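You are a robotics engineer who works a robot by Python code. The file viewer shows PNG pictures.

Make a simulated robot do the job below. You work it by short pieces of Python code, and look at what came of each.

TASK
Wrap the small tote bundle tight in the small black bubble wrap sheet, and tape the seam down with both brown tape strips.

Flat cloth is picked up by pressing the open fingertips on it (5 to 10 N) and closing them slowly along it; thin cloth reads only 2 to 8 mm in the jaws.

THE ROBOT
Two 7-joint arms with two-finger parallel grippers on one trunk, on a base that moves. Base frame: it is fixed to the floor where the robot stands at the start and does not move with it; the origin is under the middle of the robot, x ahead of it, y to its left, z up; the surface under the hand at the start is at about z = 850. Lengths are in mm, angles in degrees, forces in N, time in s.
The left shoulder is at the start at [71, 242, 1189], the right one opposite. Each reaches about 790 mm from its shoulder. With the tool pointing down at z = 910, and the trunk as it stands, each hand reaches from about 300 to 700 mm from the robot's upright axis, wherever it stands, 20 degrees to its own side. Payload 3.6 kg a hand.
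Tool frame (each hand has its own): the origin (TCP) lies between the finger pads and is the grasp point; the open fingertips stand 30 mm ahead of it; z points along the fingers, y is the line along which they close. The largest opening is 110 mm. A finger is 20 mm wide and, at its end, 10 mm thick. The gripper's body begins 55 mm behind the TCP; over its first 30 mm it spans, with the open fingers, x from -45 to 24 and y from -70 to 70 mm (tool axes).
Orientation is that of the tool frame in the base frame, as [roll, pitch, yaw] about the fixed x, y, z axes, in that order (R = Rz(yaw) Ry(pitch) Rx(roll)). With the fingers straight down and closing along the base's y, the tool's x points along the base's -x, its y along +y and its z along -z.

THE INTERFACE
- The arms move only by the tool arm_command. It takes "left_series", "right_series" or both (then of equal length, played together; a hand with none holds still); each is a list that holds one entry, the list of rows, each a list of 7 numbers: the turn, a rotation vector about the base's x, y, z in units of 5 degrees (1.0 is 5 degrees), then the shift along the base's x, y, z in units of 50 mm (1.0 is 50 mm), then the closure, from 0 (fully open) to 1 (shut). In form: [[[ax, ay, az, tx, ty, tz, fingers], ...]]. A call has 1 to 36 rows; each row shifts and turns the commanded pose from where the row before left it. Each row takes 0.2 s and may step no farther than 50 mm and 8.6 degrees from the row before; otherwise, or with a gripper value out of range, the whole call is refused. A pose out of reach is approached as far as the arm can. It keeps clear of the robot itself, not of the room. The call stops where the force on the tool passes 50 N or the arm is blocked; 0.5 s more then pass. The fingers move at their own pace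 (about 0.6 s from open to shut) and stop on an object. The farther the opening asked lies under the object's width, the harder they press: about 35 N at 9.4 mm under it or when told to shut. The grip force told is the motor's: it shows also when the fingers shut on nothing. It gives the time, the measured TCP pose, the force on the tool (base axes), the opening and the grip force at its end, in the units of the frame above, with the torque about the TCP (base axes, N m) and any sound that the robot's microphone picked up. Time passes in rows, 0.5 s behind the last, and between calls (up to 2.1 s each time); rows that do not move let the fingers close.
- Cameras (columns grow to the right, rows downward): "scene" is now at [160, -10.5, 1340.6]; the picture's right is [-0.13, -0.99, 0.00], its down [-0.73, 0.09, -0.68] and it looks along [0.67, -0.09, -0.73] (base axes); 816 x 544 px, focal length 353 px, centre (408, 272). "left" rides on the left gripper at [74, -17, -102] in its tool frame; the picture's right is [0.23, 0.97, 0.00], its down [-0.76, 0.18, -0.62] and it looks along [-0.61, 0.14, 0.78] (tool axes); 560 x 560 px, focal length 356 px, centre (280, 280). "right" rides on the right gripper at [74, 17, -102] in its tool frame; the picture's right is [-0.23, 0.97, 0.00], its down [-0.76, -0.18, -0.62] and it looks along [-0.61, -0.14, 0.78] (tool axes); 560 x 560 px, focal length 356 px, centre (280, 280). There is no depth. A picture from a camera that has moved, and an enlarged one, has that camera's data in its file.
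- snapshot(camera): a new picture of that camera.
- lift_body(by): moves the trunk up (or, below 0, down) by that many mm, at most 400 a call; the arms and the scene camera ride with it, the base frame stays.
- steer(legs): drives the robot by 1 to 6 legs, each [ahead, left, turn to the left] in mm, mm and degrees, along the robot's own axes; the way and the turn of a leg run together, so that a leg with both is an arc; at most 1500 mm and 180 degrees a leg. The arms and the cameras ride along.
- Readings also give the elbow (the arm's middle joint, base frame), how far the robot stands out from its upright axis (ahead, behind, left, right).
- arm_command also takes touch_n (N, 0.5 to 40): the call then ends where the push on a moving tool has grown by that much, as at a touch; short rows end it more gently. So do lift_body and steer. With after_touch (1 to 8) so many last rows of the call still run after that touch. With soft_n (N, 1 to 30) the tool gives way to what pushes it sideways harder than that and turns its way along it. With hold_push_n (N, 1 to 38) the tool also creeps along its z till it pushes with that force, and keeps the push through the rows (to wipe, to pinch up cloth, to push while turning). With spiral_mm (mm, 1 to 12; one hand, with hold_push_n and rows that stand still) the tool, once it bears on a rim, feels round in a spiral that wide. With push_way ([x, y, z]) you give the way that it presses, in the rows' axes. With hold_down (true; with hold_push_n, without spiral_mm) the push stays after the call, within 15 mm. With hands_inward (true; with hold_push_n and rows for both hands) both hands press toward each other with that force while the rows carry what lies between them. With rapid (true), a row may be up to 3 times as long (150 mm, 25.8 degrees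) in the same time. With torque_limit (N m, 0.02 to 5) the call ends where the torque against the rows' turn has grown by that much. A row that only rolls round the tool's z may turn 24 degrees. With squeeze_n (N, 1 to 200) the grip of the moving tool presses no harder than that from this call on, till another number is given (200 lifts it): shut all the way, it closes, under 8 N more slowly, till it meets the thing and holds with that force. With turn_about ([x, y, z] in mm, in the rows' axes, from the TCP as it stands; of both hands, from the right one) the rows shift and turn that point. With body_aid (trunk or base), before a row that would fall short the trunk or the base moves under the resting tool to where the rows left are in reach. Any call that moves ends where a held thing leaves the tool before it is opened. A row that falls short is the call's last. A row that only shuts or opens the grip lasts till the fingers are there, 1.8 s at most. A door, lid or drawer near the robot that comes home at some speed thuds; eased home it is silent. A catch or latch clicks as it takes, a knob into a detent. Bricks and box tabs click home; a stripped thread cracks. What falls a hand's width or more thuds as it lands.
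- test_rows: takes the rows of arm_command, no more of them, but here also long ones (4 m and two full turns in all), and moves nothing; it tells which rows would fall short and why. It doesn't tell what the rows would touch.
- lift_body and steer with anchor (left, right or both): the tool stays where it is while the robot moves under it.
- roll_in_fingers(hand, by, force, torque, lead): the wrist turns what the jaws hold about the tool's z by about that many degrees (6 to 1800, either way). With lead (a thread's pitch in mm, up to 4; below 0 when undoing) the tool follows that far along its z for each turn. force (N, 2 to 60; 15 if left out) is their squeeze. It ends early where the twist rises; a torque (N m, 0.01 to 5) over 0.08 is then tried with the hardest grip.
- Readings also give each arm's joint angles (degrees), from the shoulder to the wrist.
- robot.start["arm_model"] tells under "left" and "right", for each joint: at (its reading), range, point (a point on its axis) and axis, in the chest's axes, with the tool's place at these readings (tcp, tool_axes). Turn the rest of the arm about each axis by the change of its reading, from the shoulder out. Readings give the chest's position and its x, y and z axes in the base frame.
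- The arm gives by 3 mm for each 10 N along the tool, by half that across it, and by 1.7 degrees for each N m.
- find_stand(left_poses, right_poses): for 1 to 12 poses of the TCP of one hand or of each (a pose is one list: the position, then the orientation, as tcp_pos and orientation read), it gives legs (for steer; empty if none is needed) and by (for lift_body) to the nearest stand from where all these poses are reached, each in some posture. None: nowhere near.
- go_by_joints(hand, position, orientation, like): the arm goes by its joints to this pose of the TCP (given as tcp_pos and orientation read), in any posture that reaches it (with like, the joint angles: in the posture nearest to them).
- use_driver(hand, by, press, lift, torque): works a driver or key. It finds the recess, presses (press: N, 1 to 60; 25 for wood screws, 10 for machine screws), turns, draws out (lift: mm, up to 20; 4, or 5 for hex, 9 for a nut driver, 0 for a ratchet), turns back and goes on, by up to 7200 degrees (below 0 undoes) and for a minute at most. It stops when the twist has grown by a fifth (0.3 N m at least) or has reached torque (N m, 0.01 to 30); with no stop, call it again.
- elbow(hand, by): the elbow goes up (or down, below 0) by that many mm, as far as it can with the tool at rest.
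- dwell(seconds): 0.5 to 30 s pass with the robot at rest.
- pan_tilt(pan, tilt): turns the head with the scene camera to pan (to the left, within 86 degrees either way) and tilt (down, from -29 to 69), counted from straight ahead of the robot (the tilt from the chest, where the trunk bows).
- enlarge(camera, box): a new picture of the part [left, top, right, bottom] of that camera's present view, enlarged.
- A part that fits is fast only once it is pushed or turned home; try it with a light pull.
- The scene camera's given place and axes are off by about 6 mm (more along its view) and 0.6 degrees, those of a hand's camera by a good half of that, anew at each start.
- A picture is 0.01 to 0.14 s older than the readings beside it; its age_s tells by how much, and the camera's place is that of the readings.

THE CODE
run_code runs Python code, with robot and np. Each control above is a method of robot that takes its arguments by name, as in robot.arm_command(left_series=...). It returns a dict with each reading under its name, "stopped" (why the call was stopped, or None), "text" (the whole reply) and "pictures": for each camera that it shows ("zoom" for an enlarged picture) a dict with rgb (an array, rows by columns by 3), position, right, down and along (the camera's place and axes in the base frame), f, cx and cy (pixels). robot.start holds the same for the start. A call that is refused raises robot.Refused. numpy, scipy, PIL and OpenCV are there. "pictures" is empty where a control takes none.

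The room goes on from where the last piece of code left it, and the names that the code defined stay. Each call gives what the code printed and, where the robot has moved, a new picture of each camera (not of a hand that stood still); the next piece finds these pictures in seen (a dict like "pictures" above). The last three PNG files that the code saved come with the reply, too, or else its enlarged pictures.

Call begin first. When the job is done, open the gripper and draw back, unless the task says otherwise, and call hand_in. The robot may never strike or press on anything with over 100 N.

Request:
begin()

```text
The code runs in /workdir/runs/start0.
time: 0.0
left_tcp_pos: [382.4, 153.8, 1191.9]
left_orientation: [-179.9, 0.0, -179.9]
left_force: [-0.5, -0.4, 0.5]
left_moment: [0.01, 0.02, 0.01]
left_grip_width: 109.9
left_gripper_force: 0.0
left_joint angles: [136.4, 40.1, -97.6, 114.1, 161.8, -115.5, 111.7]
left_elbow: [279.4, 418.9, 1344.8]
right_tcp_pos: [441.0, -127.1, 1208.2]
right_orientation: [-179.9, 0.0, 179.9]
right_force: [0.9, -0.9, -0.9]
right_moment: [0.01, 0.01, 0.02]
right_grip_width: 109.8
right_gripper_force: 0.0
right_joint angles: [133.7, 31.0, -98.0, 97.6, -99.0, 119.2, -154.1]
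right_elbow: [303.7, -378.5, 1351.6]
trunk travel left (down, up): [-305.0, 458.0]
robot x, y, heading: [-2.6, -1.3, 0.1]
stands out: [497.0, 291.0, 485.0, 444.0]
chest position: [53.2, 0.8, 1192.0]
chest axes: [[0.9896, 0.0, -0.1437], [0.0, 1.0, 0.0], [0.1437, 0.0, 0.9896]]
head pan, tilt: [-7.2, 47.2]
at 0 s; pictures: scene, right, left
```

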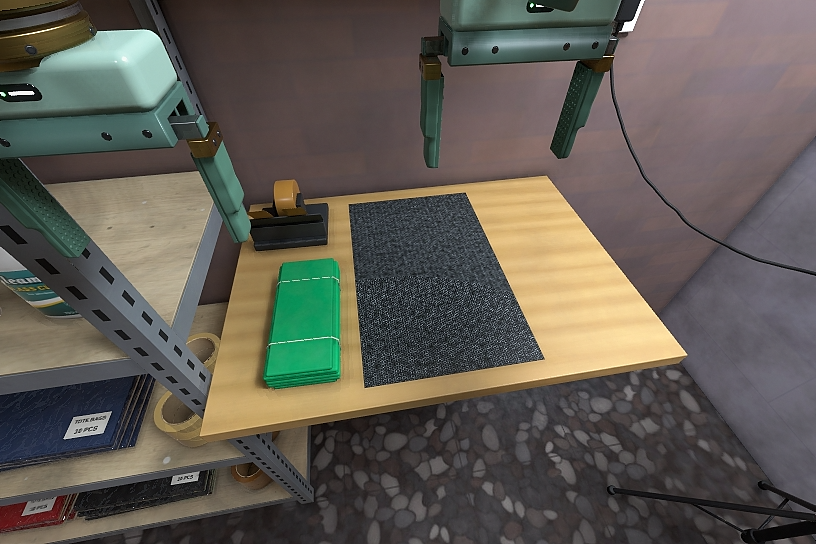

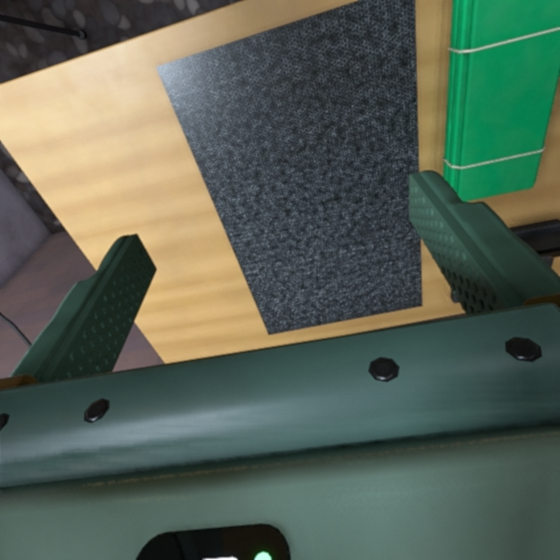

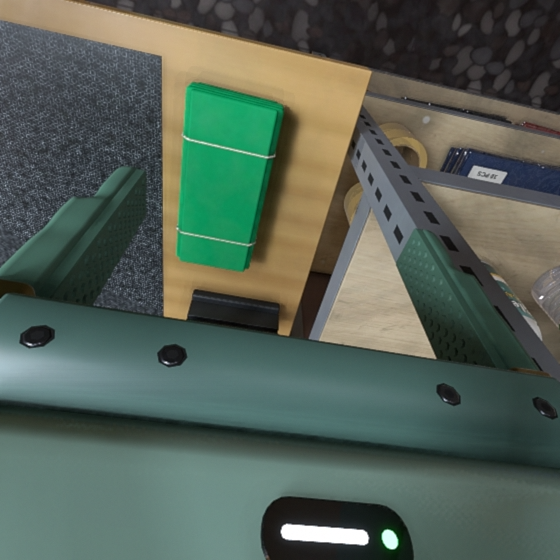

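```python
import numpy as np
from PIL import Image
print(robot.start.keys())
print({k:v for k,v in robot.start['pictures']['scene'].items() if k!='rgb'})
r=robot.enlarge(camera='scene',box=[230,160,350,260])
Image.fromarray(r['pictures']['zoom']['rgb']).save('a.png')
r=robot.enlarge(camera='scene',box=[230,240,410,410])
Image.fromarray(r['pictures']['zoom']['rgb']).save('b.png')
r=robot.enlarge(camera='scene',box=[320,170,570,410])
Image.fromarray(r['pictures']['zoom']['rgb']).save('c.png')
print(robot.start['arm_model'])
print(r['text'])
```

```text
dict_keys(['stopped', 'text', 'time', 'left_tcp_pos', 'left_orientation', 'left_force', 'left_moment', 'left_grip_width', 'left_gripper_force', 'left_joint angles', 'left_elbow', 'right_tcp_pos', 'right_orientation', 'right_force', 'right_moment', 'right_grip_width', 'right_gripper_force', 'right_joint angles', 'right_elbow', 'trunk travel left (down, up)', 'robot x, y, heading', 'stands out', 'chest position', 'chest axes', 'head pan, tilt', 'pictures', 'arm_model'])
{'position': array([ 160. ,  -10.5, 1340.6]), 'right': array([-1.255e-01, -9.921e-01,  1.000e-04]), 'down': array([-0.7279,  0.092 , -0.6795]), 'along': array([ 0.6741, -0.0853, -0.7337]), 'f': 352.6, 'cx': 408.0, 'cy': 272.0, 'age_s': 0.033}
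{'left': {'at': [136.38, 40.12, -97.56, 114.07, 161.85, -115.49, 111.69], 'range': [[-66.0, 170.0], [-23.0, 147.0], [-147.0, 147.0], [2.0, 144.0], [-164.0, 164.0], [-164.0, 164.0], [-172.0, 172.0]], 'point': [[19.3, 173.7, 0.2], [19.3, 241.7, 0.2], [68.7, 302.0, 52.0], [199.5, 420.6, 183.9], [245.2, 340.8, 213.5], [298.8, 153.7, 235.7], [306.8, 153.7, 181.3]], 'axis': [[0.0, -1.0, 0.0], [-0.7243, 0.0, 0.6895], [-0.5273, -0.6444, -0.5539], [0.6595, 0.1007, -0.7449], [-0.2741, 0.955, -0.1136], [-0.8686, 0.3195, 0.3788], [-0.1442, 0.0004, 0.9896]], 'slides': [False, False, False, False, False, False, False], 'tcp': [326.2, 153.7, 47.7], 'tool_axes': [[-0.9896, -0.0009, -0.1442], [-0.0009, 1.0, -0.0005], [0.1442, -0.0004, -0.9896]]}, 'right': {'at': [133.75, 30.98, -97.98, 97.6, -99.01, 119.21, -154.14], 'range': [[-66.0, 170.0], [-23.0, 147.0], [-147.0, 147.0], [2.0, 144.0], [-164.0, 164.0], [-164.0, 164.0], [-172.0, 172.0]], 'point': [[19.3, -173.7, 0.2], [19.3, -241.7, 0.2], [77.3, -289.9, 55.7], [226.0, -377.6, 192.6], [280.6, -305.3, 226.6], [354.6, -127.2, 260.2], [362.5, -127.2, 205.8]], 'axis': [[0.0, -1.0, 0.0], [0.6918, 0.0, -0.7221], [0.6191, -0.5147, 0.5931], [-0.6336, 0.1189, 0.7645], [0.3781, 0.9097, 0.1718], [-0.3023, 0.7792, -0.5491], [0.1434, 0.0001, -0.9897]], 'slides': [False, False, False, False, False, False, False], 'tcp': [381.9, -127.2, 72.2], 'tool_axes': [[-0.9897, -0.0003, -0.1434], [-0.0003, 1.0, 0.0], [0.1434, 0.0001, -0.9897]]}}
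2.27 times; it has an f, cx and cy of its own
at 0 s; pictures: a.png, b.png, c.png
```

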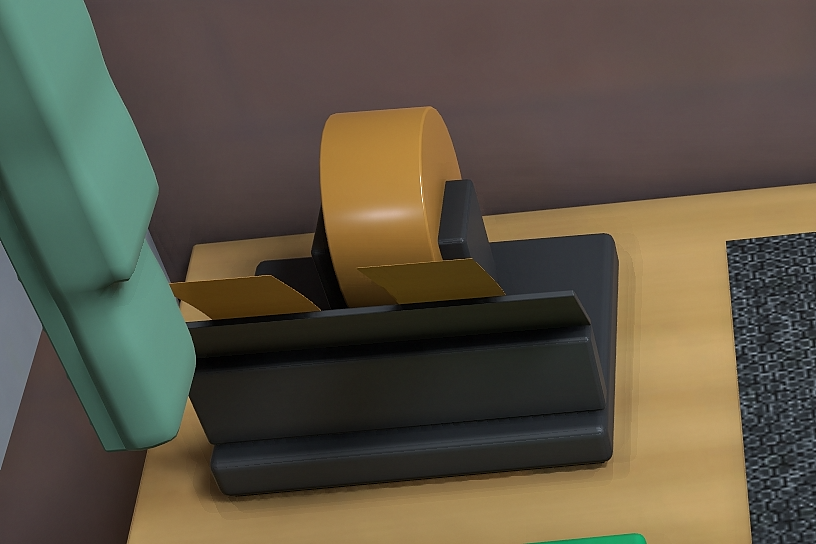

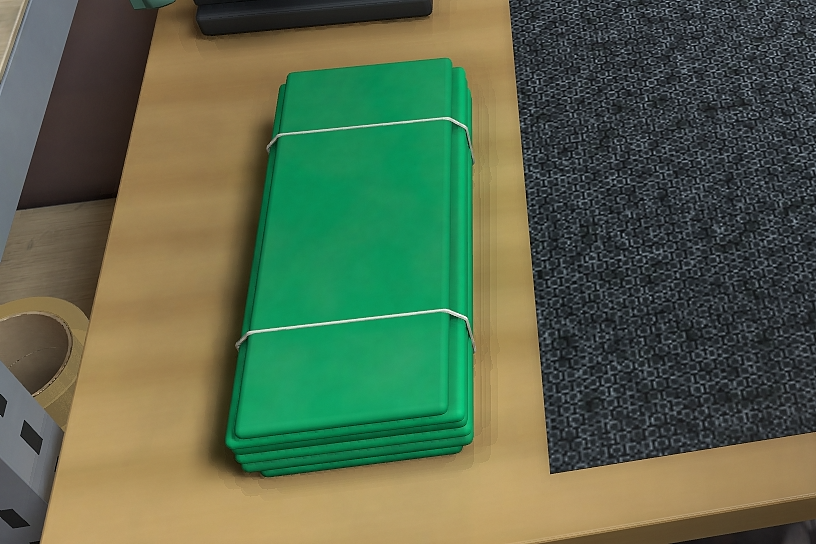

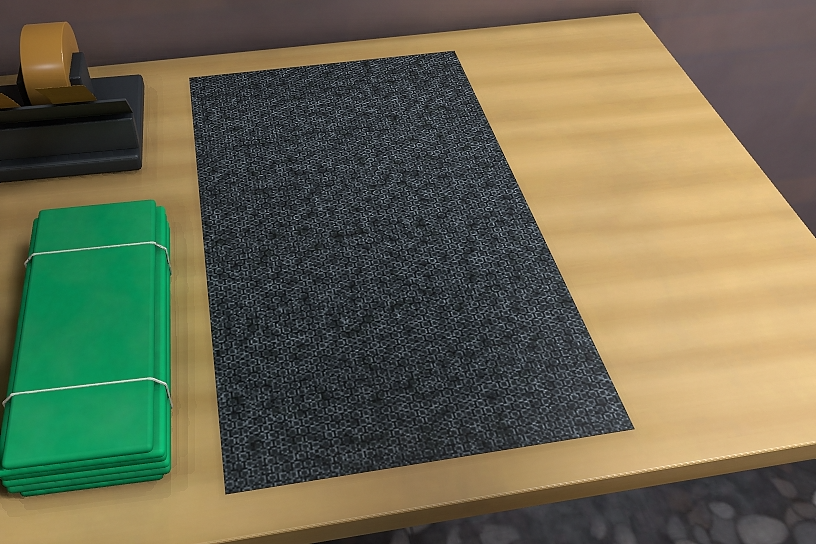

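```python
import cv2
from scipy.spatial.transform import Rotation as Rot
np.set_printoptions(precision=1,suppress=True)
def ray(p,u,v):
    d=np.array(p['along'])+np.array(p['right'])*(u-p['cx'])/p['f']+np.array(p['down'])*(v-p['cy'])/p['f']
    return np.array(p['position'],float),d/np.linalg.norm(d)
def onz(p,u,v,z):
    o,d=ray(p,u,v); return o+d*(z-o[2])/d[2]
def proj(p,X):
    d=np.array(X,float)-p['position']; w=d@p['along']
    return np.array([p['cx']+p['f']*(d@p['right'])/w,p['cy']+p['f']*(d@p['down'])/w])
def tri(*obs):
    A=np.zeros((3,3));b=np.zeros(3);rs=[]
    for p,u,v in obs:
        o,d=ray(p,u,v);M=np.eye(3)-np.outer(d,d);A+=M;b+=M@o;rs.append((o,M))
    X=np.linalg.solve(A,b)
    return X,[round(float(np.linalg.norm(M@(X-o))),1) for o,M in rs]
S0=robot.start['pictures']
s,R_,L_=S0['scene'],S0['right'],S0['left']
for n,(u,v) in dict(sh_nl=(365,387),sh_nr=(544,359),sh_fr=(467,193),sh_fl=(349,204),t_nl=(200,436),t_nr=(687,354),t_fr=(548,176),t_fl=(250,205)).items():
    print(n,onz(s,u,v,850))
print(tri((s,544,359),(R_,159,66)))
print(tri((s,467,193),(R_,269,334)))
print(tri((s,349,204),(R_,422,305)))
print(tri((s,365,387),(L_,162,56)))
print('bundle')
print(tri((s,282,263),(L_,243,269),(R_,532,187)))
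print(tri((s,333,258),(L_,178,258),(R_,461,201)))
print(tri((s,266,377),(L_,278,110)))
print(tri((s,333,369),(L_,187,90)))
```

```text
sh_nl [392.1  23.2 850. ]
sh_nr [ 402.8 -252.9  850. ]
sh_fr [ 848.7 -239.9  850. ]
sh_fl [840.1  40.8 850. ]
t_nl [351.4 243.1 850. ]
t_nr [ 383.1 -477.6  850. ]
t_fr [ 895.4 -461.4  850. ]
t_fl [864.8 266.8 850. ]
(array([ 396.2, -249.2,  862.2]), [2.3, 2.3])
(array([ 842.5, -239.7,  853.5]), [1.8, 1.8])
(array([837.8,  38.7, 849.1]), [2.9, 2.9])
(array([386.6,  24.2, 857.5]), [2.4, 2.4])
bundle
(array([616. , 152.7, 893.8]), [3.7, 3.1, 2.1])
(array([610.2,  63.9, 902.4]), [1.9, 2.4, 1.2])
(array([400.4, 152.7, 895.6]), [1.3, 1.3])
(array([400.9,  61.7, 898.5]), [0.6, 0.6])
at 0 s; pictures: none, as the robot has not moved
```

```python
print(onz(s,307,500,0))
print(tri((s,166,366),(L_,372,178)))
r=robot.pan_tilt(pan=35,tilt=25)
print(r['pictures'].keys())
p1=robot.snapshot(camera='scene')['pictures']['scene']; Image.fromarray(p1['rgb']).save('a.png')
r=robot.pan_tilt(pan=-45,tilt=35)
p2=robot.snapshot(camera='scene')['pictures']['scene']; Image.fromarray(p2['rgb']).save('b.png')
r=robot.pan_tilt(pan=0,tilt=45)
print(r['text'])
```

```text
[433.5 284.8   0. ]
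(array([435.4, 278.1, 906.7]), [8.8, 8.8])
dict_keys([])
time: 4.9
left_tcp_pos: [382.4, 154.0, 1192.2]
left_orientation: [-179.9, 0.0, -179.9]
left_force: [-0.6, -0.3, 0.1]
left_moment: [-0.04, 0.01, 0.0]
left_grip_width: 109.9
left_gripper_force: 0.1
left_joint angles: [136.4, 40.1, -97.6, 114.0, 161.9, -115.6, 111.7]
left_elbow: [279.4, 418.9, 1344.8]
right_tcp_pos: [441.3, -127.0, 1208.3]
right_orientation: [-179.9, -0.1, 179.9]
right_force: [0.2, -0.2, 0.4]
right_moment: [-0.03, 0.04, 0.0]
right_grip_width: 109.8
right_gripper_force: 0.0
right_joint angles: [133.8, 30.9, -98.0, 97.5, -99.0, 119.2, -154.2]
right_elbow: [305.2, -375.8, 1351.3]
trunk travel left (down, up): [-305.0, 458.0]
robot x, y, heading: [-2.6, -1.3, 0.1]
stands out: [497.0, 291.0, 485.0, 443.0]
chest position: [53.2, 0.8, 1192.0]
chest axes: [[0.9896, 0.0, -0.1437], [0.0, 1.0, 0.0], [0.1437, 0.0, 0.9896]]
head pan, tilt: [0.1, 45.0]
at 5 s; pictures: scene, a.png, b.png
```

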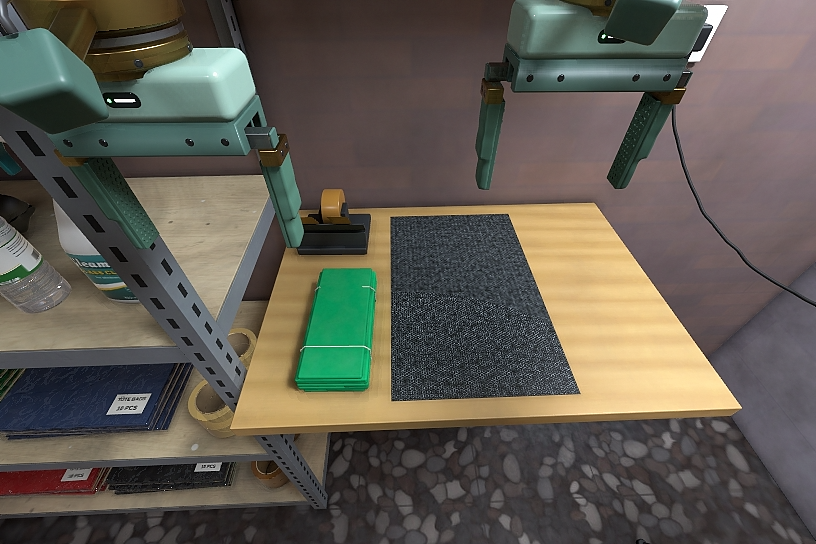

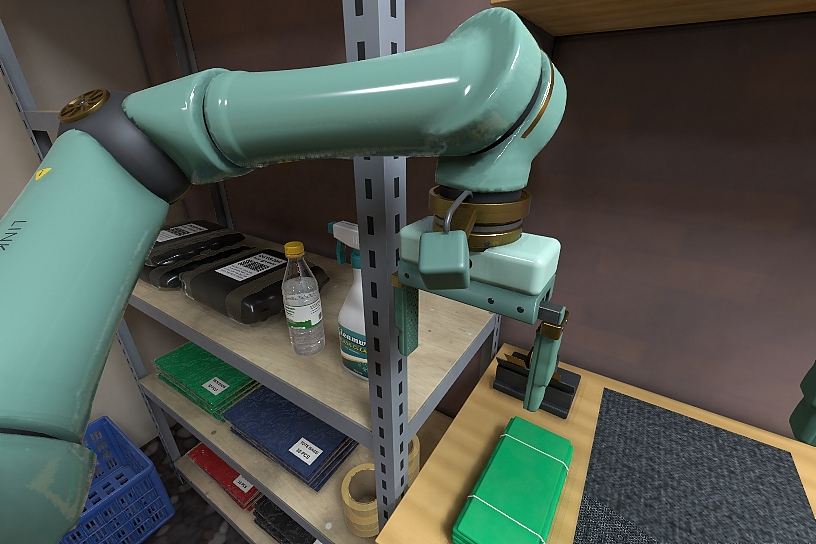

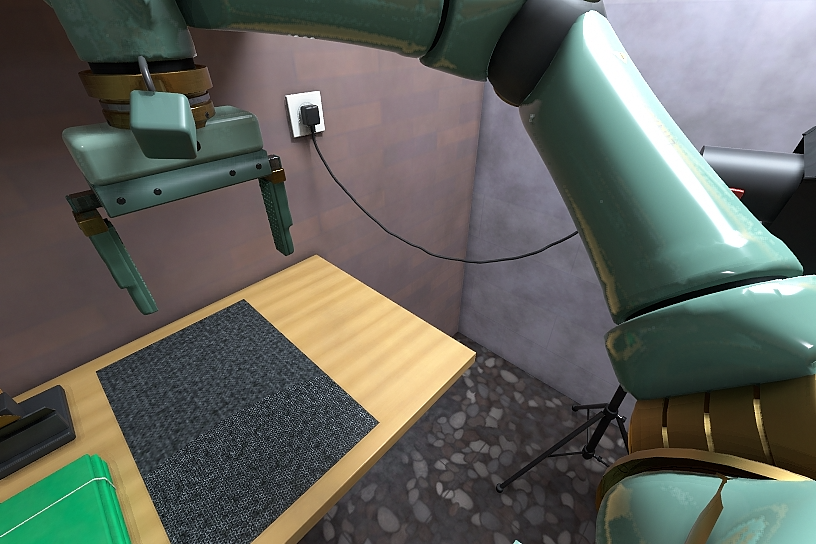

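```python
print('tripod foot',onz(p2,499,488,0),onz(p2,573,408,0),onz(s,610,490,0))
print('wall-floor',onz(p2,460,331,0))
r=robot.pan_tilt(pan=0,tilt=-10)
p3=robot.snapshot(camera='scene')['pictures']['scene']; Image.fromarray(p3['rgb']).save('a.png')
r=robot.pan_tilt(pan=-80,tilt=30)
p4=robot.snapshot(camera='scene')['pictures']['scene']; Image.fromarray(p4['rgb']).save('b.png')
r=robot.pan_tilt(pan=-20,tilt=69)
p5=robot.snapshot(camera='scene')['pictures']['scene']; Image.fromarray(p5['rgb']).save('c.png')
r=robot.pan_tilt(pan=0,tilt=45)
for p in (p1,p2,p3,p4,p5): print({k:np.round(v,3).tolist() for k,v in p.items() if k!='rgb'})
```

```text
tripod foot [ 330.6 -714.2    0. ] [  284.2 -1217.3     0. ] [ 336.8 -703.9    0. ]
wall-floor [  922.4 -1242.1     0. ]
{'position': [156.9, 56.0, 1375.9], 'right': [0.574, -0.818, -0.0], 'down': [-0.348, -0.244, -0.906], 'along': [0.741, 0.52, -0.424], 'f': 352.6, 'cx': 408.0, 'cy': 272.0, 'age_s': 0.03}
{'position': [142.9, -65.6, 1359.4], 'right': [-0.706, -0.708, 0.0], 'down': [-0.406, 0.405, -0.819], 'along': [0.58, -0.578, -0.574], 'f': 352.6, 'cx': 408.0, 'cy': 272.0, 'age_s': 0.035}
{'position': [167.2, 0.2, 1435.3], 'right': [0.002, -1.0, 0.0], 'down': [0.174, 0.0, -0.985], 'along': [0.985, 0.002, 0.174], 'f': 352.6, 'cx': 408.0, 'cy': 272.0, 'age_s': 0.043}
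{'position': [93.9, -94.0, 1367.6], 'right': [-0.984, -0.175, 0.0], 'down': [-0.088, 0.493, -0.866], 'along': [0.152, -0.852, -0.501], 'f': 352.6, 'cx': 408.0, 'cy': 272.0, 'age_s': 0.049}
{'position': [131.8, -19.8, 1313.7], 'right': [-0.341, -0.94, 0.0], 'down': [-0.876, 0.318, -0.364], 'along': [0.342, -0.124, -0.932], 'f': 352.6, 'cx': 408.0, 'cy': 272.0, 'age_s': 0.024}
at 11 s; pictures: scene, a.png, b.png, c.png
```

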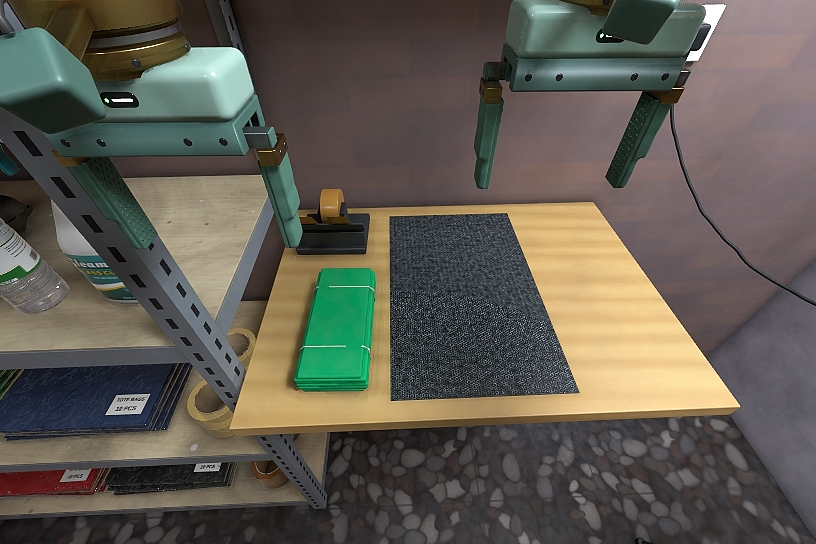

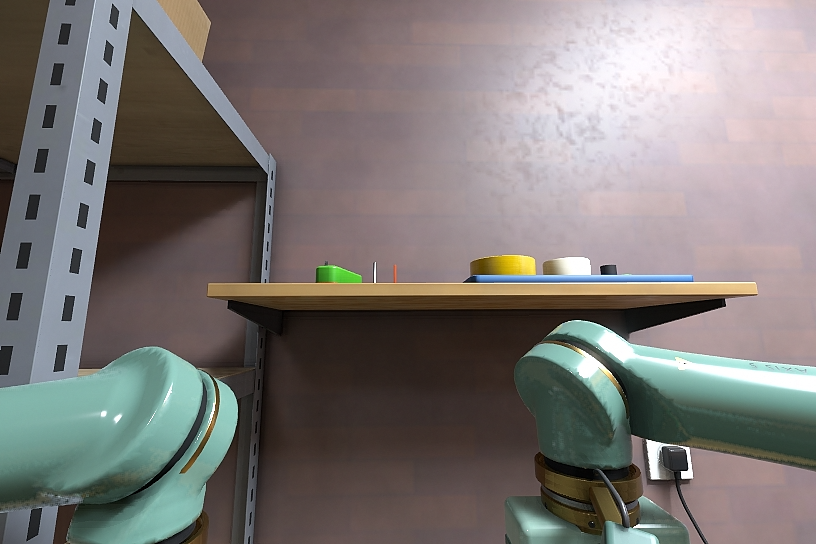

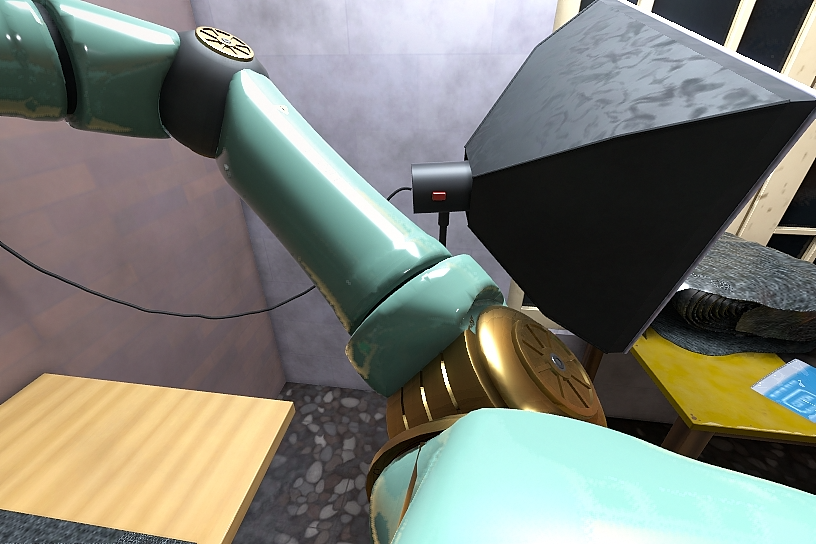

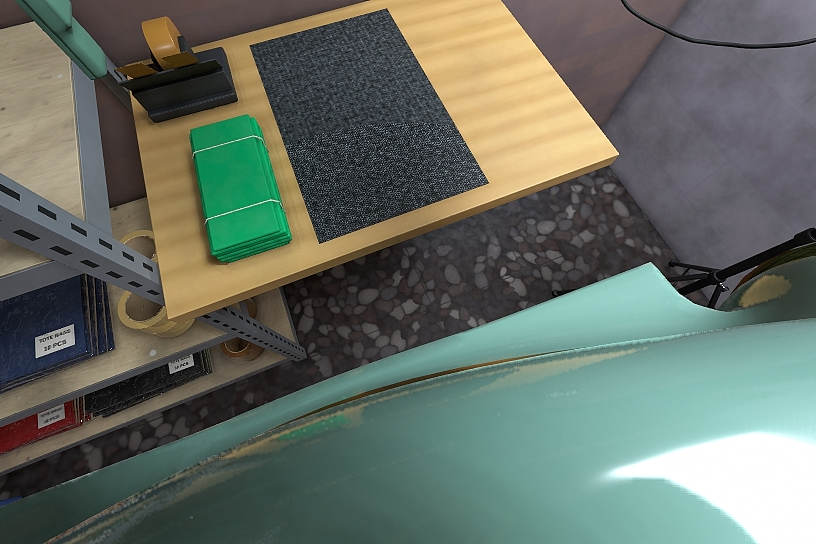

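```python
last=dict(r)
G={'left':0.0,'right':0.0}
def Rof(o): return Rot.from_euler('xyz',o,degrees=True)
def pose(h): return np.array(last[h+'_tcp_pos'],float),Rof(last[h+'_orientation'])
RD=Rot.from_matrix(np.diag([-1.,1,-1]))
def down(yaw=0,tx=0,ty=0):
    # fingers down, yawed about z, then tilted about base x and y
    return Rot.from_euler('y',ty,degrees=True)*Rot.from_euler('x',tx,degrees=True)*Rot.from_euler('z',yaw,degrees=True)*RD
def show(r,hs=('left','right')):
    print('t',r['time'],'stopped',r['stopped'])
    for h in hs:
        print(' ',h,'pos',r[h+'_tcp_pos'],'ori',r[h+'_orientation'],'F',r[h+'_force'],'w',r[h+'_grip_width'],'gf',r[h+'_gripper_force'],'elb',r[h+'_elbow'])
    for l in r['text'].split('\n'):
        if any(k in l.lower() for k in ('sound','short','heard','thud','blocked','left the','slip')): print('  !!',l)
def upd(r,hs=('left','right'),q=False):
    global last
    last=dict(r)
    if not q or r['stopped']: show(r,hs)
    return r
def seg_rows(p0,R0,p1,R1,g0,g1,n):
    dv=(R1*R0.inv()).as_rotvec(degrees=True)/n; dp=(p1-p0)/n
    return [list(dv/5)+list(dp/50)+[float(g0+(g1-g0)*(i+1)/n)] for i in range(n)]
def plan(wps,step=30,astep=6):
    # wps: list of dict hand->(pos,R,g), optional 'n'
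    hs=[h for h in ('left','right') if any(h in w for w in wps)]
    cur={h:(*pose(h),G[h]) for h in hs}; rows={h:[] for h in hs}
    for w in wps:
        tg={};n=w.get('n',1)
        for h in hs:
            p,R,g=(list(w.get(h,(None,None,None)))+[None,None])[:3]
            p=cur[h][0] if p is None else np.array(p,float); R=cur[h][1] if R is None else R; g=cur[h][2] if g is None else g
            tg[h]=(p,R,g)
            n=max(n,int(np.ceil(np.linalg.norm(p-cur[h][0])/w.get('step',step)-1e-6)),int(np.ceil(np.degrees((R*cur[h][1].inv()).magnitude())/astep-1e-6)))
        for h in hs:
            rows[h]+=seg_rows(cur[h][0],cur[h][1],tg[h][0],tg[h][1],cur[h][2],tg[h][2],n); cur[h]=tg[h]
    return rows
def run(wps,step=30,astep=6,q=False,**kw):
    rows=plan(wps,step,astep); hs=list(rows); N=len(rows[hs[0]])
    for i in range(0,N,36):
        r=robot.arm_command(**{h+'_series':[rows[h][i:i+36]] for h in hs},**kw)
        for h in hs: G[h]=rows[h][i:i+36][-1][6]
        upd(r,hs,q=(q or i+36<N))
        if r['stopped']: break
    return r
def mv(h,p=None,R=None,g=None,n=1,**kw): return run([{h:(p,R,g),'n':n}],**kw)
def rel(h,d,**kw): return mv(h,pose(h)[0]+np.array(d,float),**kw)
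def test(wps):
    rows=plan(wps,step=200,astep=30)
    r=robot.test_rows(**{h+'_series':[rows[h]] for h in rows}); print(r['text'])
def W(w): return 1-w/110.
def snap(c,fn=None):
    p=robot.snapshot(camera=c)['pictures'][c]
    if fn: Image.fromarray(p['rgb']).save(fn)
    return p
def zoom(c,box,fn=None):
    p=robot.enlarge(camera=c,box=[int(b) for b in box])['pictures']['zoom']
    if fn: Image.fromarray(p['rgb']).save(fn)
    return p
def chain(h,r=None):
    r=r or last; m=robot.start['arm_model'][h]
    q=np.array(r[h+'_joint angles'])-np.array(m['at'])
    P=[np.array(p,float) for p in m['point']]+[np.array(m['tcp'],float)];A=[np.array(a,float) for a in m['axis']]
    for i in range(7):
        Q=Rot.from_rotvec(A[i]/np.linalg.norm(A[i])*np.radians(q[i]))
        for j in range(i+1,8): P[j]=P[i]+Q.apply(P[j]-P[i])
        for j in range(i+1,7): A[j]=Q.apply(A[j])
    C=np.array(r['chest axes']);c=np.array(r['chest position'])
    return np.array([c+C.T@p for p in P])
print(chain('left'));print(chain('right'))
mv('right',[520,-60,1080],down())
print(chain('right'))
```

```text
[[  72.3  174.5 1189.4]
 [  72.3  242.5 1189.4]
 [ 128.7  302.8 1233.6]
 [ 277.1  421.3 1345.4]
 [ 326.6  341.6 1368.1]
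 [ 383.1  154.5 1382.4]
 [ 383.1  154.6 1327.4]
 [ 383.1  154.8 1192.4]]
[[  72.3 -172.9 1189.4]
 [  72.3 -240.9 1189.4]
 [ 137.7 -289.  1236.1]
 [ 304.5 -376.4 1350.4]
 [ 363.5 -304.1 1376.3]
 [ 441.6 -126.1 1398.9]
 [ 441.7 -126.1 1344. ]
 [ 441.8 -126.1 1209. ]]
t 13.7 stopped None
  right pos [519.4, -59.6, 1079.0] ori [-179.9, -0.1, 179.9] F [-0.2, -0.1, -0.6] w 109.8 gf 0.1 elb [365.9, -305.7, 1278.9]
[[  72.3 -172.8 1189.4]
 [  72.3 -240.8 1189.4]
 [ 157.5 -267.9 1217.3]
 [ 365.8 -303.7 1279.4]
 [ 432.3 -233.4 1282.4]
 [ 520.   -58.9 1269.4]
 [ 520.   -58.9 1214.4]
 [ 519.7  -59.  1079.4]]
at 14 s; pictures: scene, right
```

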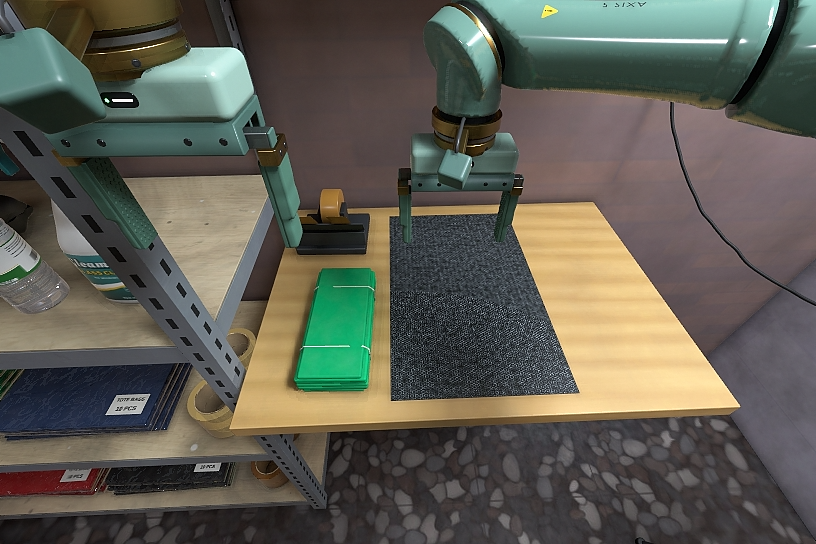

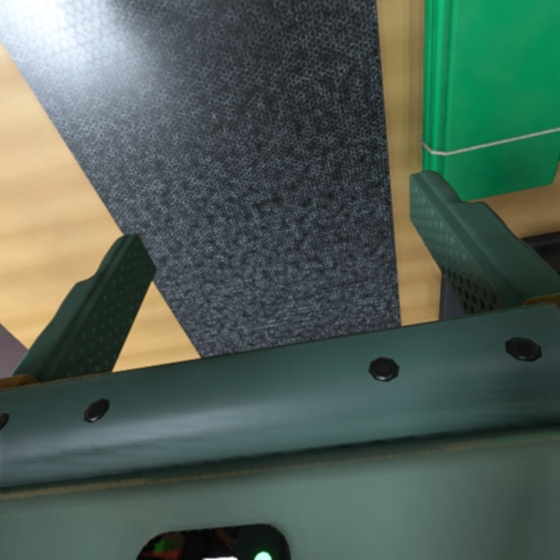

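```python
mv('right',[480,-340,960],down(),g=1.0)
mv('right',[480,-340,900],down())
r=rel('right',[0,0,-30],step=3,touch_n=3)
r=robot.dwell(seconds=1);upd(r,('right',))
snap('scene','a.png'); 
rel('right',[0,0,60])
```

```text
t 16.4 stopped None
  right pos [480.6, -340.2, 958.5] ori [179.7, 0.2, -179.7] F [0.0, -1.1, 0.0] w 0.1 gf 27.0 elb [246.6, -502.7, 1214.9]
t 17.1 stopped None
  right pos [477.8, -339.9, 902.5] ori [179.8, 0.1, -179.8] F [0.2, 0.0, -0.1] w 0.1 gf 27.2 elb [255.2, -493.9, 1192.2]
t 19.5 stopped stopped in row 9 (right hand): the force on the tool changed by as much as was asked; the commanded pose now lies on the row's line, as far along as the tool got
  right pos [478.7, -341.5, 878.8] ori [179.8, 0.0, -179.9] F [0.0, 0.1, 0.2] w 0.1 gf 26.9 elb [257.2, -494.0, 1184.0]
t 20.5 stopped None
  right pos [479.1, -341.7, 878.3] ori [179.8, 0.0, -179.9] F [-1.2, 0.7, 1.0] w 0.1 gf 26.6 elb [259.3, -493.8, 1184.1]
t 21.4 stopped None
  right pos [478.7, -339.5, 939.9] ori [179.7, 0.0, -179.9] F [0.0, 0.6, 0.1] w 0.1 gf 27.3 elb [247.3, -497.6, 1208.1]
at 21 s; pictures: scene, right, a.png
```

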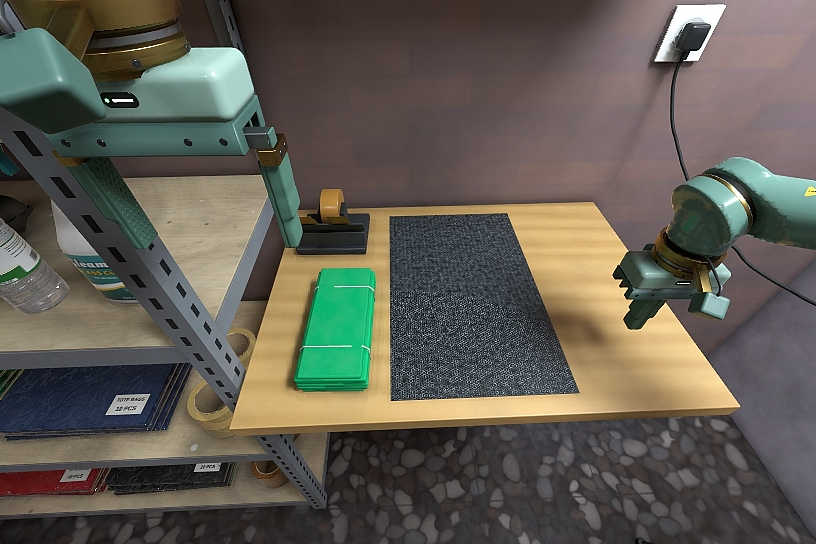

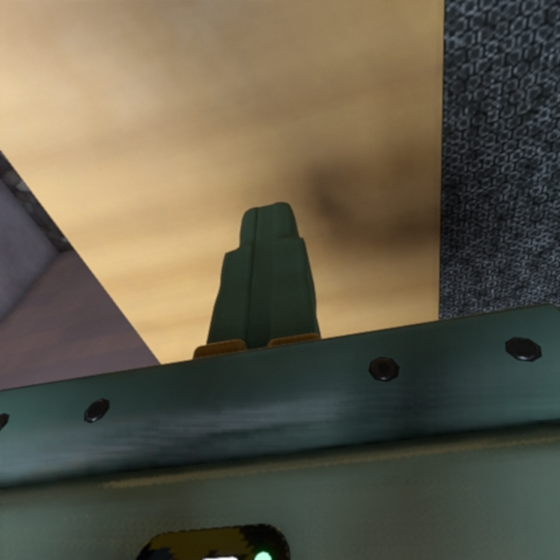

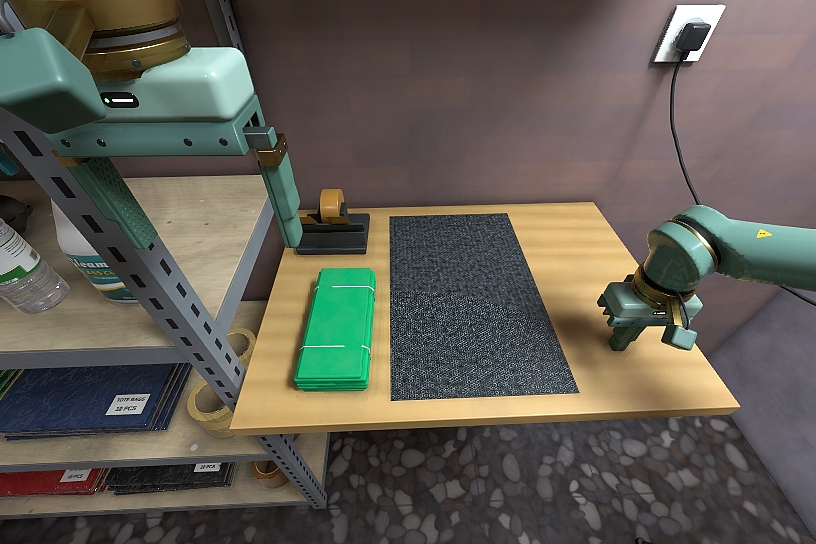

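```python
mv('right',[480,-300,1020],down(),g=0)
Rv=down(yaw=60,ty=0)
Rv=Rot.from_euler('z',60,degrees=True)*down(ty=-20)
test([{'right':([600,-20,1000],Rv,0)}])
mv('right',[600,-20,1000],Rv)
print(chain('right'))
```

```text
t 22.6 stopped None
  right pos [479.5, -300.5, 1020.4] ori [-179.7, 0.2, 179.6] F [0.1, -0.2, 0.0] w 109.9 gf 0.1 elb [259.5, -487.0, 1242.4]
right hand would fall short: row 2, 3 (row 2: joint 7 at its end (1 is at the shoulder); short by 68.0 mm and 14.0 degrees; another posture of the arm reaches the last pose; with body_aid the robot looks for a place from which the rows are in reach)
t 24.8 stopped None
  right pos [534.6, -179.2, 1009.7] ori [177.6, 8.8, -153.9] F [-0.6, -0.3, -0.1] w 109.9 gf 0.0 elb [322.3, -390.6, 1304.0]
  !! right hand out of reach, approached as far as the arm can: row 5 (row 5: joint 7 at its end (1 is at the shoulder); short by 4.0 mm and 1.0 degrees)
[[  70.6 -173.7 1188.2]
 [  70.6 -241.7 1188.2]
 [ 139.8 -292.4 1225.7]
 [ 320.7 -391.7 1303. ]
 [ 397.5 -339.  1276.5]
 [ 509.7 -199.  1198.3]
 [ 516.3 -193.3 1144. ]
 [ 532.3 -179.1 1010.7]]
at 25 s; pictures: scene, right
```

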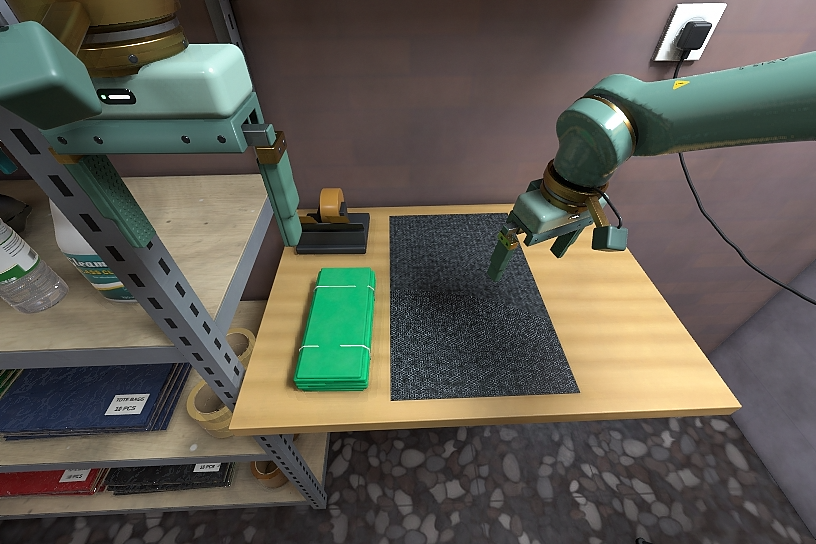

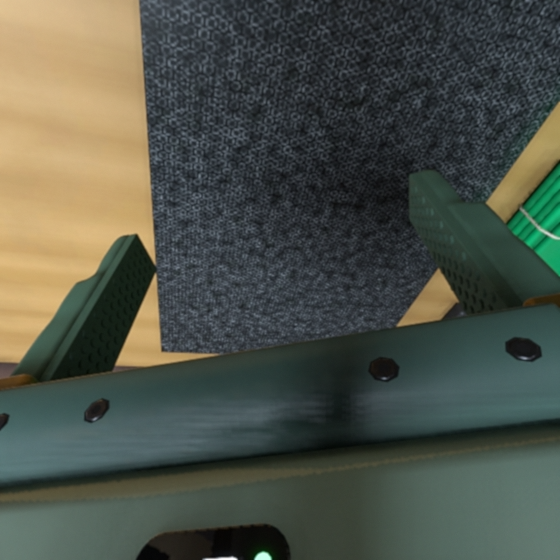

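```python
print(last['right_joint angles'],last['left_joint angles'],last['chest position'],last['chest axes'])
from scipy.optimize import least_squares
def fk(h,q,c=None,C=None):
    m=robot.start['arm_model'][h]
    q=np.array(q)-np.array(m['at'])
    P=np.array(m['point']+[m['tcp']],float);A=np.array(m['axis'],float);T=np.array(m['tool_axes'],float)
    for i in range(7):
        Q=cv2.Rodrigues(A[i]/np.linalg.norm(A[i])*np.radians(q[i]))[0]
        P[i+1:]=P[i]+(P[i+1:]-P[i])@Q.T; A[i+1:]=A[i+1:]@Q.T; T=T@Q.T
    C=np.array(last['chest axes']) if C is None else C;c=np.array(last['chest position']) if c is None else c
    return c+P@C,(T@C).T
def ik(h,p,R,q0,elb=None,c=None,C=None,wq=0.02):
    rg=np.array(robot.start['arm_model'][h]['range']);Rm=R.as_matrix();q0=np.clip(np.array(q0,float),rg[:,0]+1.1,rg[:,1]-1.1)
    def f(q):
        P,T=fk(h,q,c,C)
        e=[P[-1]-p,150*(T-Rm).ravel(),wq*(q-q0)]
        if elb is not None: e.append([0.1*(P[3,2]-elb)])
        return np.concatenate(e)
    s_=least_squares(f,q0,bounds=(rg[:,0]+1,rg[:,1]-1),max_nfev=60)
    P,T=fk(h,s_.x,c,C)
    return s_.x,P,round(float(np.linalg.norm(P[-1]-p)),1),round(float(np.degrees(Rot.from_matrix(T@Rm.T).magnitude())),1)
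P,T=fk('right',last['right_joint angles']);print(P[-1],Rot.from_matrix(T).as_euler('xyz',degrees=True))
q=np.array(last['right_joint angles']);qf=q.copy();qf[4]+=180;qf[5]*=-1;qf[6]+=180
for yaw in (-90,-45,0,45,90):
    for nm,q0 in (('cur',q),('flip',qf)):
        x,P,e,a=ik('right',np.array([520,-100,950.]),down(yaw),q0);print(yaw,nm,x,P[3],e,a)
```

```text
[126.8, 32.8, -129.0, 97.1, -87.6, 67.5, -172.6] [136.3, 40.1, -96.9, 113.9, 162.4, -116.3, 112.3] [51.5, 0.0, 1190.8] [[0.9894, 0.0, -0.1452], [0.0, 1.0, -0.0001], [0.1452, 0.0001, 0.9894]]
[ 532.3 -179.1 1010.7] [ 177.6    8.8 -153.9]
-90 cur [ 120.6   13.6 -132.9   87.6  -80.2   66.5  -51.1] [ 363.4 -294.3 1286.8] 0.0 0.0
-90 flip [ 127.6    5.5 -146.    87.6  149.   -55.4  153.3] [ 354.8 -255.5 1319.7] 0.0 0.0
-45 cur [ 118.8   15.1 -129.9   87.6  -84.2   69.2  -95.7] [ 364.8 -301.4 1278.3] 0.0 0.0
-45 flip [ 127.     6.4 -144.8   87.6  147.6  -56.3  109.6] [ 355.8 -259.6 1317. ] 0.0 0.0
0 cur [ 118.1   15.7 -128.7   87.6  -85.8   70.3 -140.5] [ 365.3 -304.2 1274.7] 0.0 0.0
0 flip [ 121.5   12.7 -134.5   87.7  137.3  -65.1   74. ] [ 362.6 -290.3 1291.1] 0.0 0.0
45 cur [ 121.1   15.6 -131.6   95.2  -90.    62.6 -171. ] [ 360.6 -304.7 1289. ] 11.6 6.3
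45 flip [ 116.6   16.8 -126.2   87.7  131.5  -72.5   34.9] [ 366.1 -309.4 1267.6] 0.0 0.0
90 cur [ 131.     8.5 -146.   111.2 -107.8   36.3 -171. ] [ 345.3 -271.7 1336. ] 35.8 21.0
90 flip [ 112.2   19.5 -119.4   87.6  127.7  -78.7   -6.1] [ 367.8 -321.8 1247.1] 0.0 0.0
at 25 s; pictures: none, as the robot has not moved
```

```python
def test(wps):
    rows=plan(wps,step=200,astep=30)
    r=robot.test_rows(**{h+'_series':[rows[h]] for h in rows}); ok='would fall short' not in r['text']
    if not ok: print(r['text'])
    return ok
mv('right',[480,-220,1090],down())
x,P,e,a=ik('right',np.array([480,-200,1090.]),down(20),[118,16,-126,88,135,-72,55]);print(x,P,e,a)
r=robot.go_by_joints(hand='right',position=[480,-200,1090],orientation=list(down(20).as_euler('xyz',degrees=True)),like=list(x));upd(r);print(r['right_joint angles'])
```

```text
t 26.7 stopped None
  right pos [480.5, -218.6, 1091.4] ori [-179.7, 0.0, 179.9] F [-0.4, 0.5, 0.1] w 109.9 gf 0.1 elb [278.9, -423.2, 1339.7]
[ 139.7   35.2 -129.4  103.   145.8  -86.4   56.5] [[  72.5 -172.8 1188. ]
 [  72.5 -240.8 1188. ]
 [ 129.9 -294.8 1238.6]
 [ 285.6 -402.3 1351.5]
 [ 363.1 -345.8 1338.2]
 [ 480.  -200.  1280. ]
 [ 480.  -200.  1225. ]
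 [ 480.  -200.  1090. ]] 0.0 0.0
t 31.8 stopped None
  left pos [382.5, 154.1, 1192.2] ori [-179.9, 0.0, -179.9] F [0.2, -0.3, -0.7] w 109.9 gf 0.1 elb [276.9, 419.9, 1340.8]
  right pos [480.4, -201.0, 1089.3] ori [-179.8, -0.1, -160.2] F [-0.3, 0.3, 0.3] w 109.9 gf 0.0 elb [283.4, -401.1, 1350.7]
[139.5, 35.1, -129.0, 102.9, 145.7, -86.8, 57.0]
at 32 s; pictures: scene, right
```

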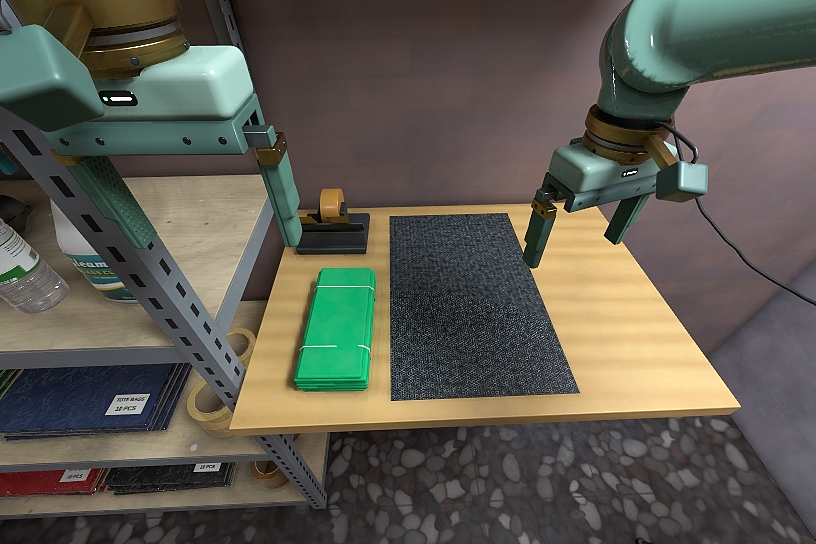

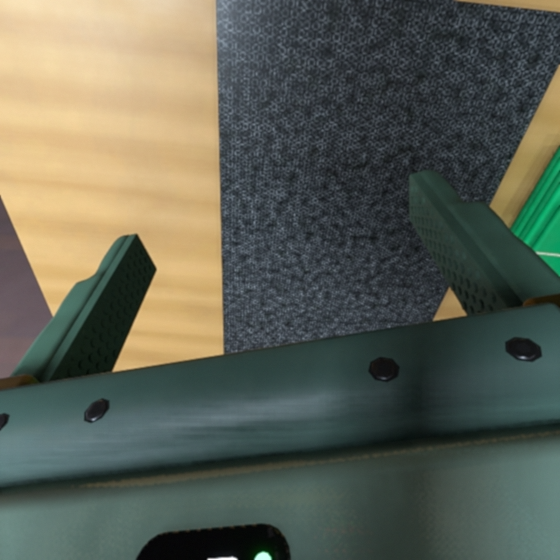

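```python
Rv=Rot.from_euler('z',65,degrees=True)*down(ty=-35)
w=[{'right':([680,60,985],Rv,0)}]
if test(w):
    run(w)
print(chain('right'))
```

```text
t 35.5 stopped None
  right pos [679.5, 62.2, 986.1] ori [179.9, 34.8, -114.6] F [0.0, -0.1, -0.3] w 109.9 gf 0.0 elb [371.0, -164.3, 1163.7]
[[  71.5 -174.9 1187.8]
 [  71.5 -242.9 1187.8]
 [ 163.6 -228.1 1179.7]
 [ 374.  -164.8 1162.2]
 [ 467.5 -141.4 1154.2]
 [ 633.8  -38.8 1141.6]
 [ 646.8  -10.2 1096.5]
 [ 678.9   60.2  985.8]]
at 35 s; pictures: scene, right
```

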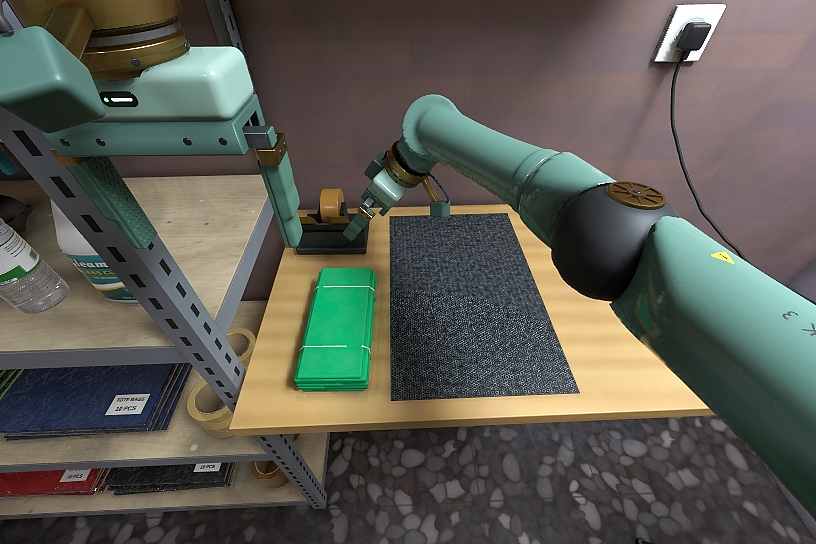

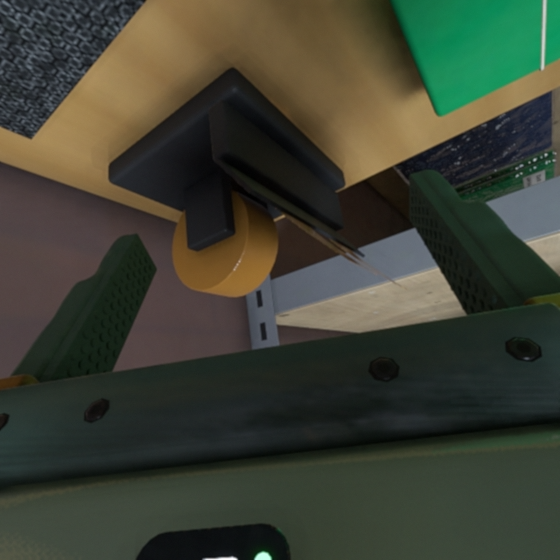

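```python
def up(p):
    # picture turned by 180 degrees
    q=dict(p);q['rgb']=np.ascontiguousarray(p['rgb'][::-1,::-1]);q['right']=-np.array(p['right']);q['down']=-np.array(p['down'])
    H,Wd=p['rgb'].shape[:2];q['cx']=Wd-p['cx'];q['cy']=H-p['cy'];return q
def save(p,fn,gam=1.0,sc=1):
    a=(255*(p['rgb']/255.)**gam).astype(np.uint8)
    if sc!=1: a=cv2.resize(a,None,fx=sc,fy=sc,interpolation=cv2.INTER_CUBIC)
    Image.fromarray(a).save(fn)
tA=up(zoom('right',[190,90,420,320]));save(tA,'a.png',0.6)
Rv=Rot.from_euler('z',35,degrees=True)*down(ty=-45)
w=[{'right':([640,90,1010],Rv,0)}]
if test(w): run(w)
tB=up(snap('right'));save(tB,'b.png',0.7)
```

```text
t 37.1 stopped None
  right pos [640.0, 89.4, 1010.4] ori [179.9, 45.7, -145.2] F [0.3, 0.0, 0.5] w 109.9 gf 0.1 elb [379.3, -211.5, 1252.3]
at 37 s; pictures: scene, right, a.png, b.png
```

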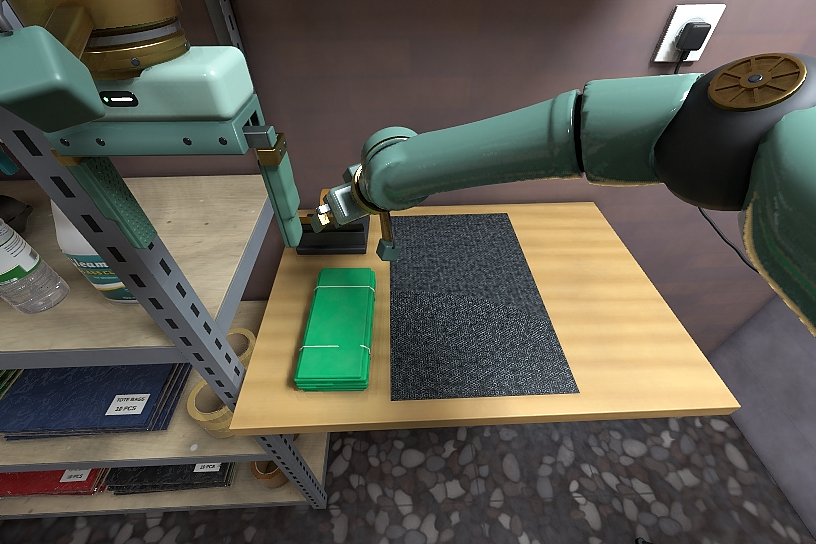

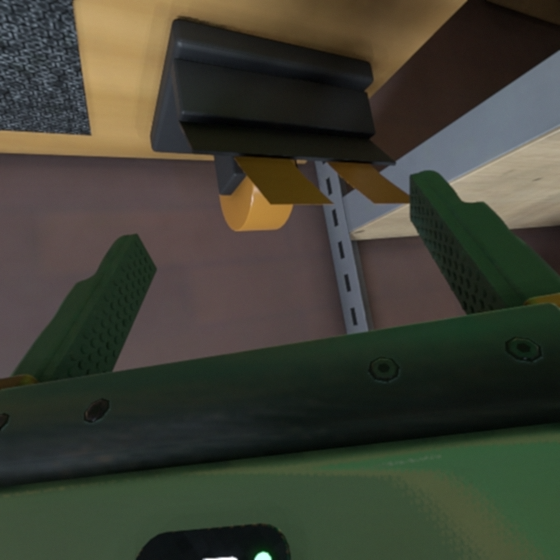

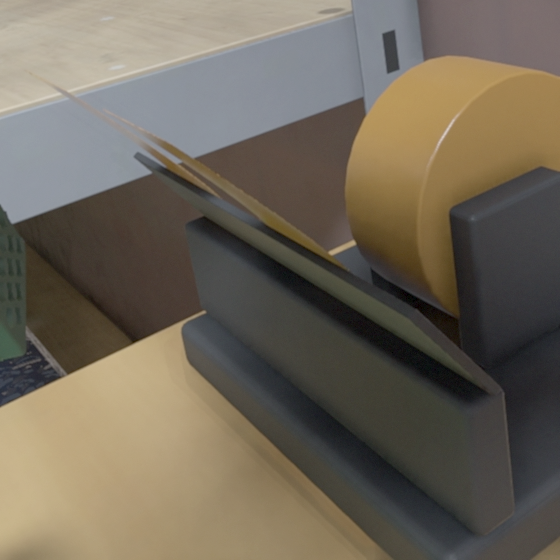

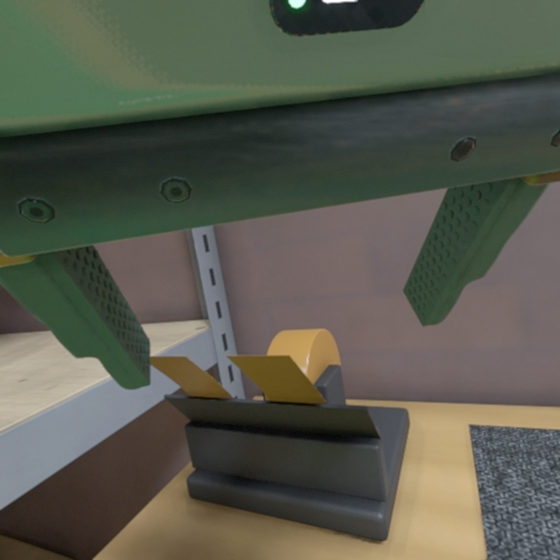

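```python
tB=up(zoom('right',[170,50,430,310]));save(tB,'a.png',0.7)
Rv=Rot.from_euler('z',60,degrees=True)*down(ty=-10)
w=[{'right':([660,70,1070],Rv,0)}]
if test(w): run(w)
tC=up(snap('right'));save(tC,'b.png',0.7)
```

```text
right hand would fall short: row 2 (row 2: the arm is stretched; short by 20.0 mm and 13.0 degrees; no clear posture reaches the last pose from here; it does with the base 100.0 mm ahead and 0.0 to the left; it does with the tool turned by [8.0, -29.0, -4.0] degrees about the base axes; with body_aid the robot looks for a place from which the rows are in reach)
at 37 s; pictures: scene, a.png, b.png
```

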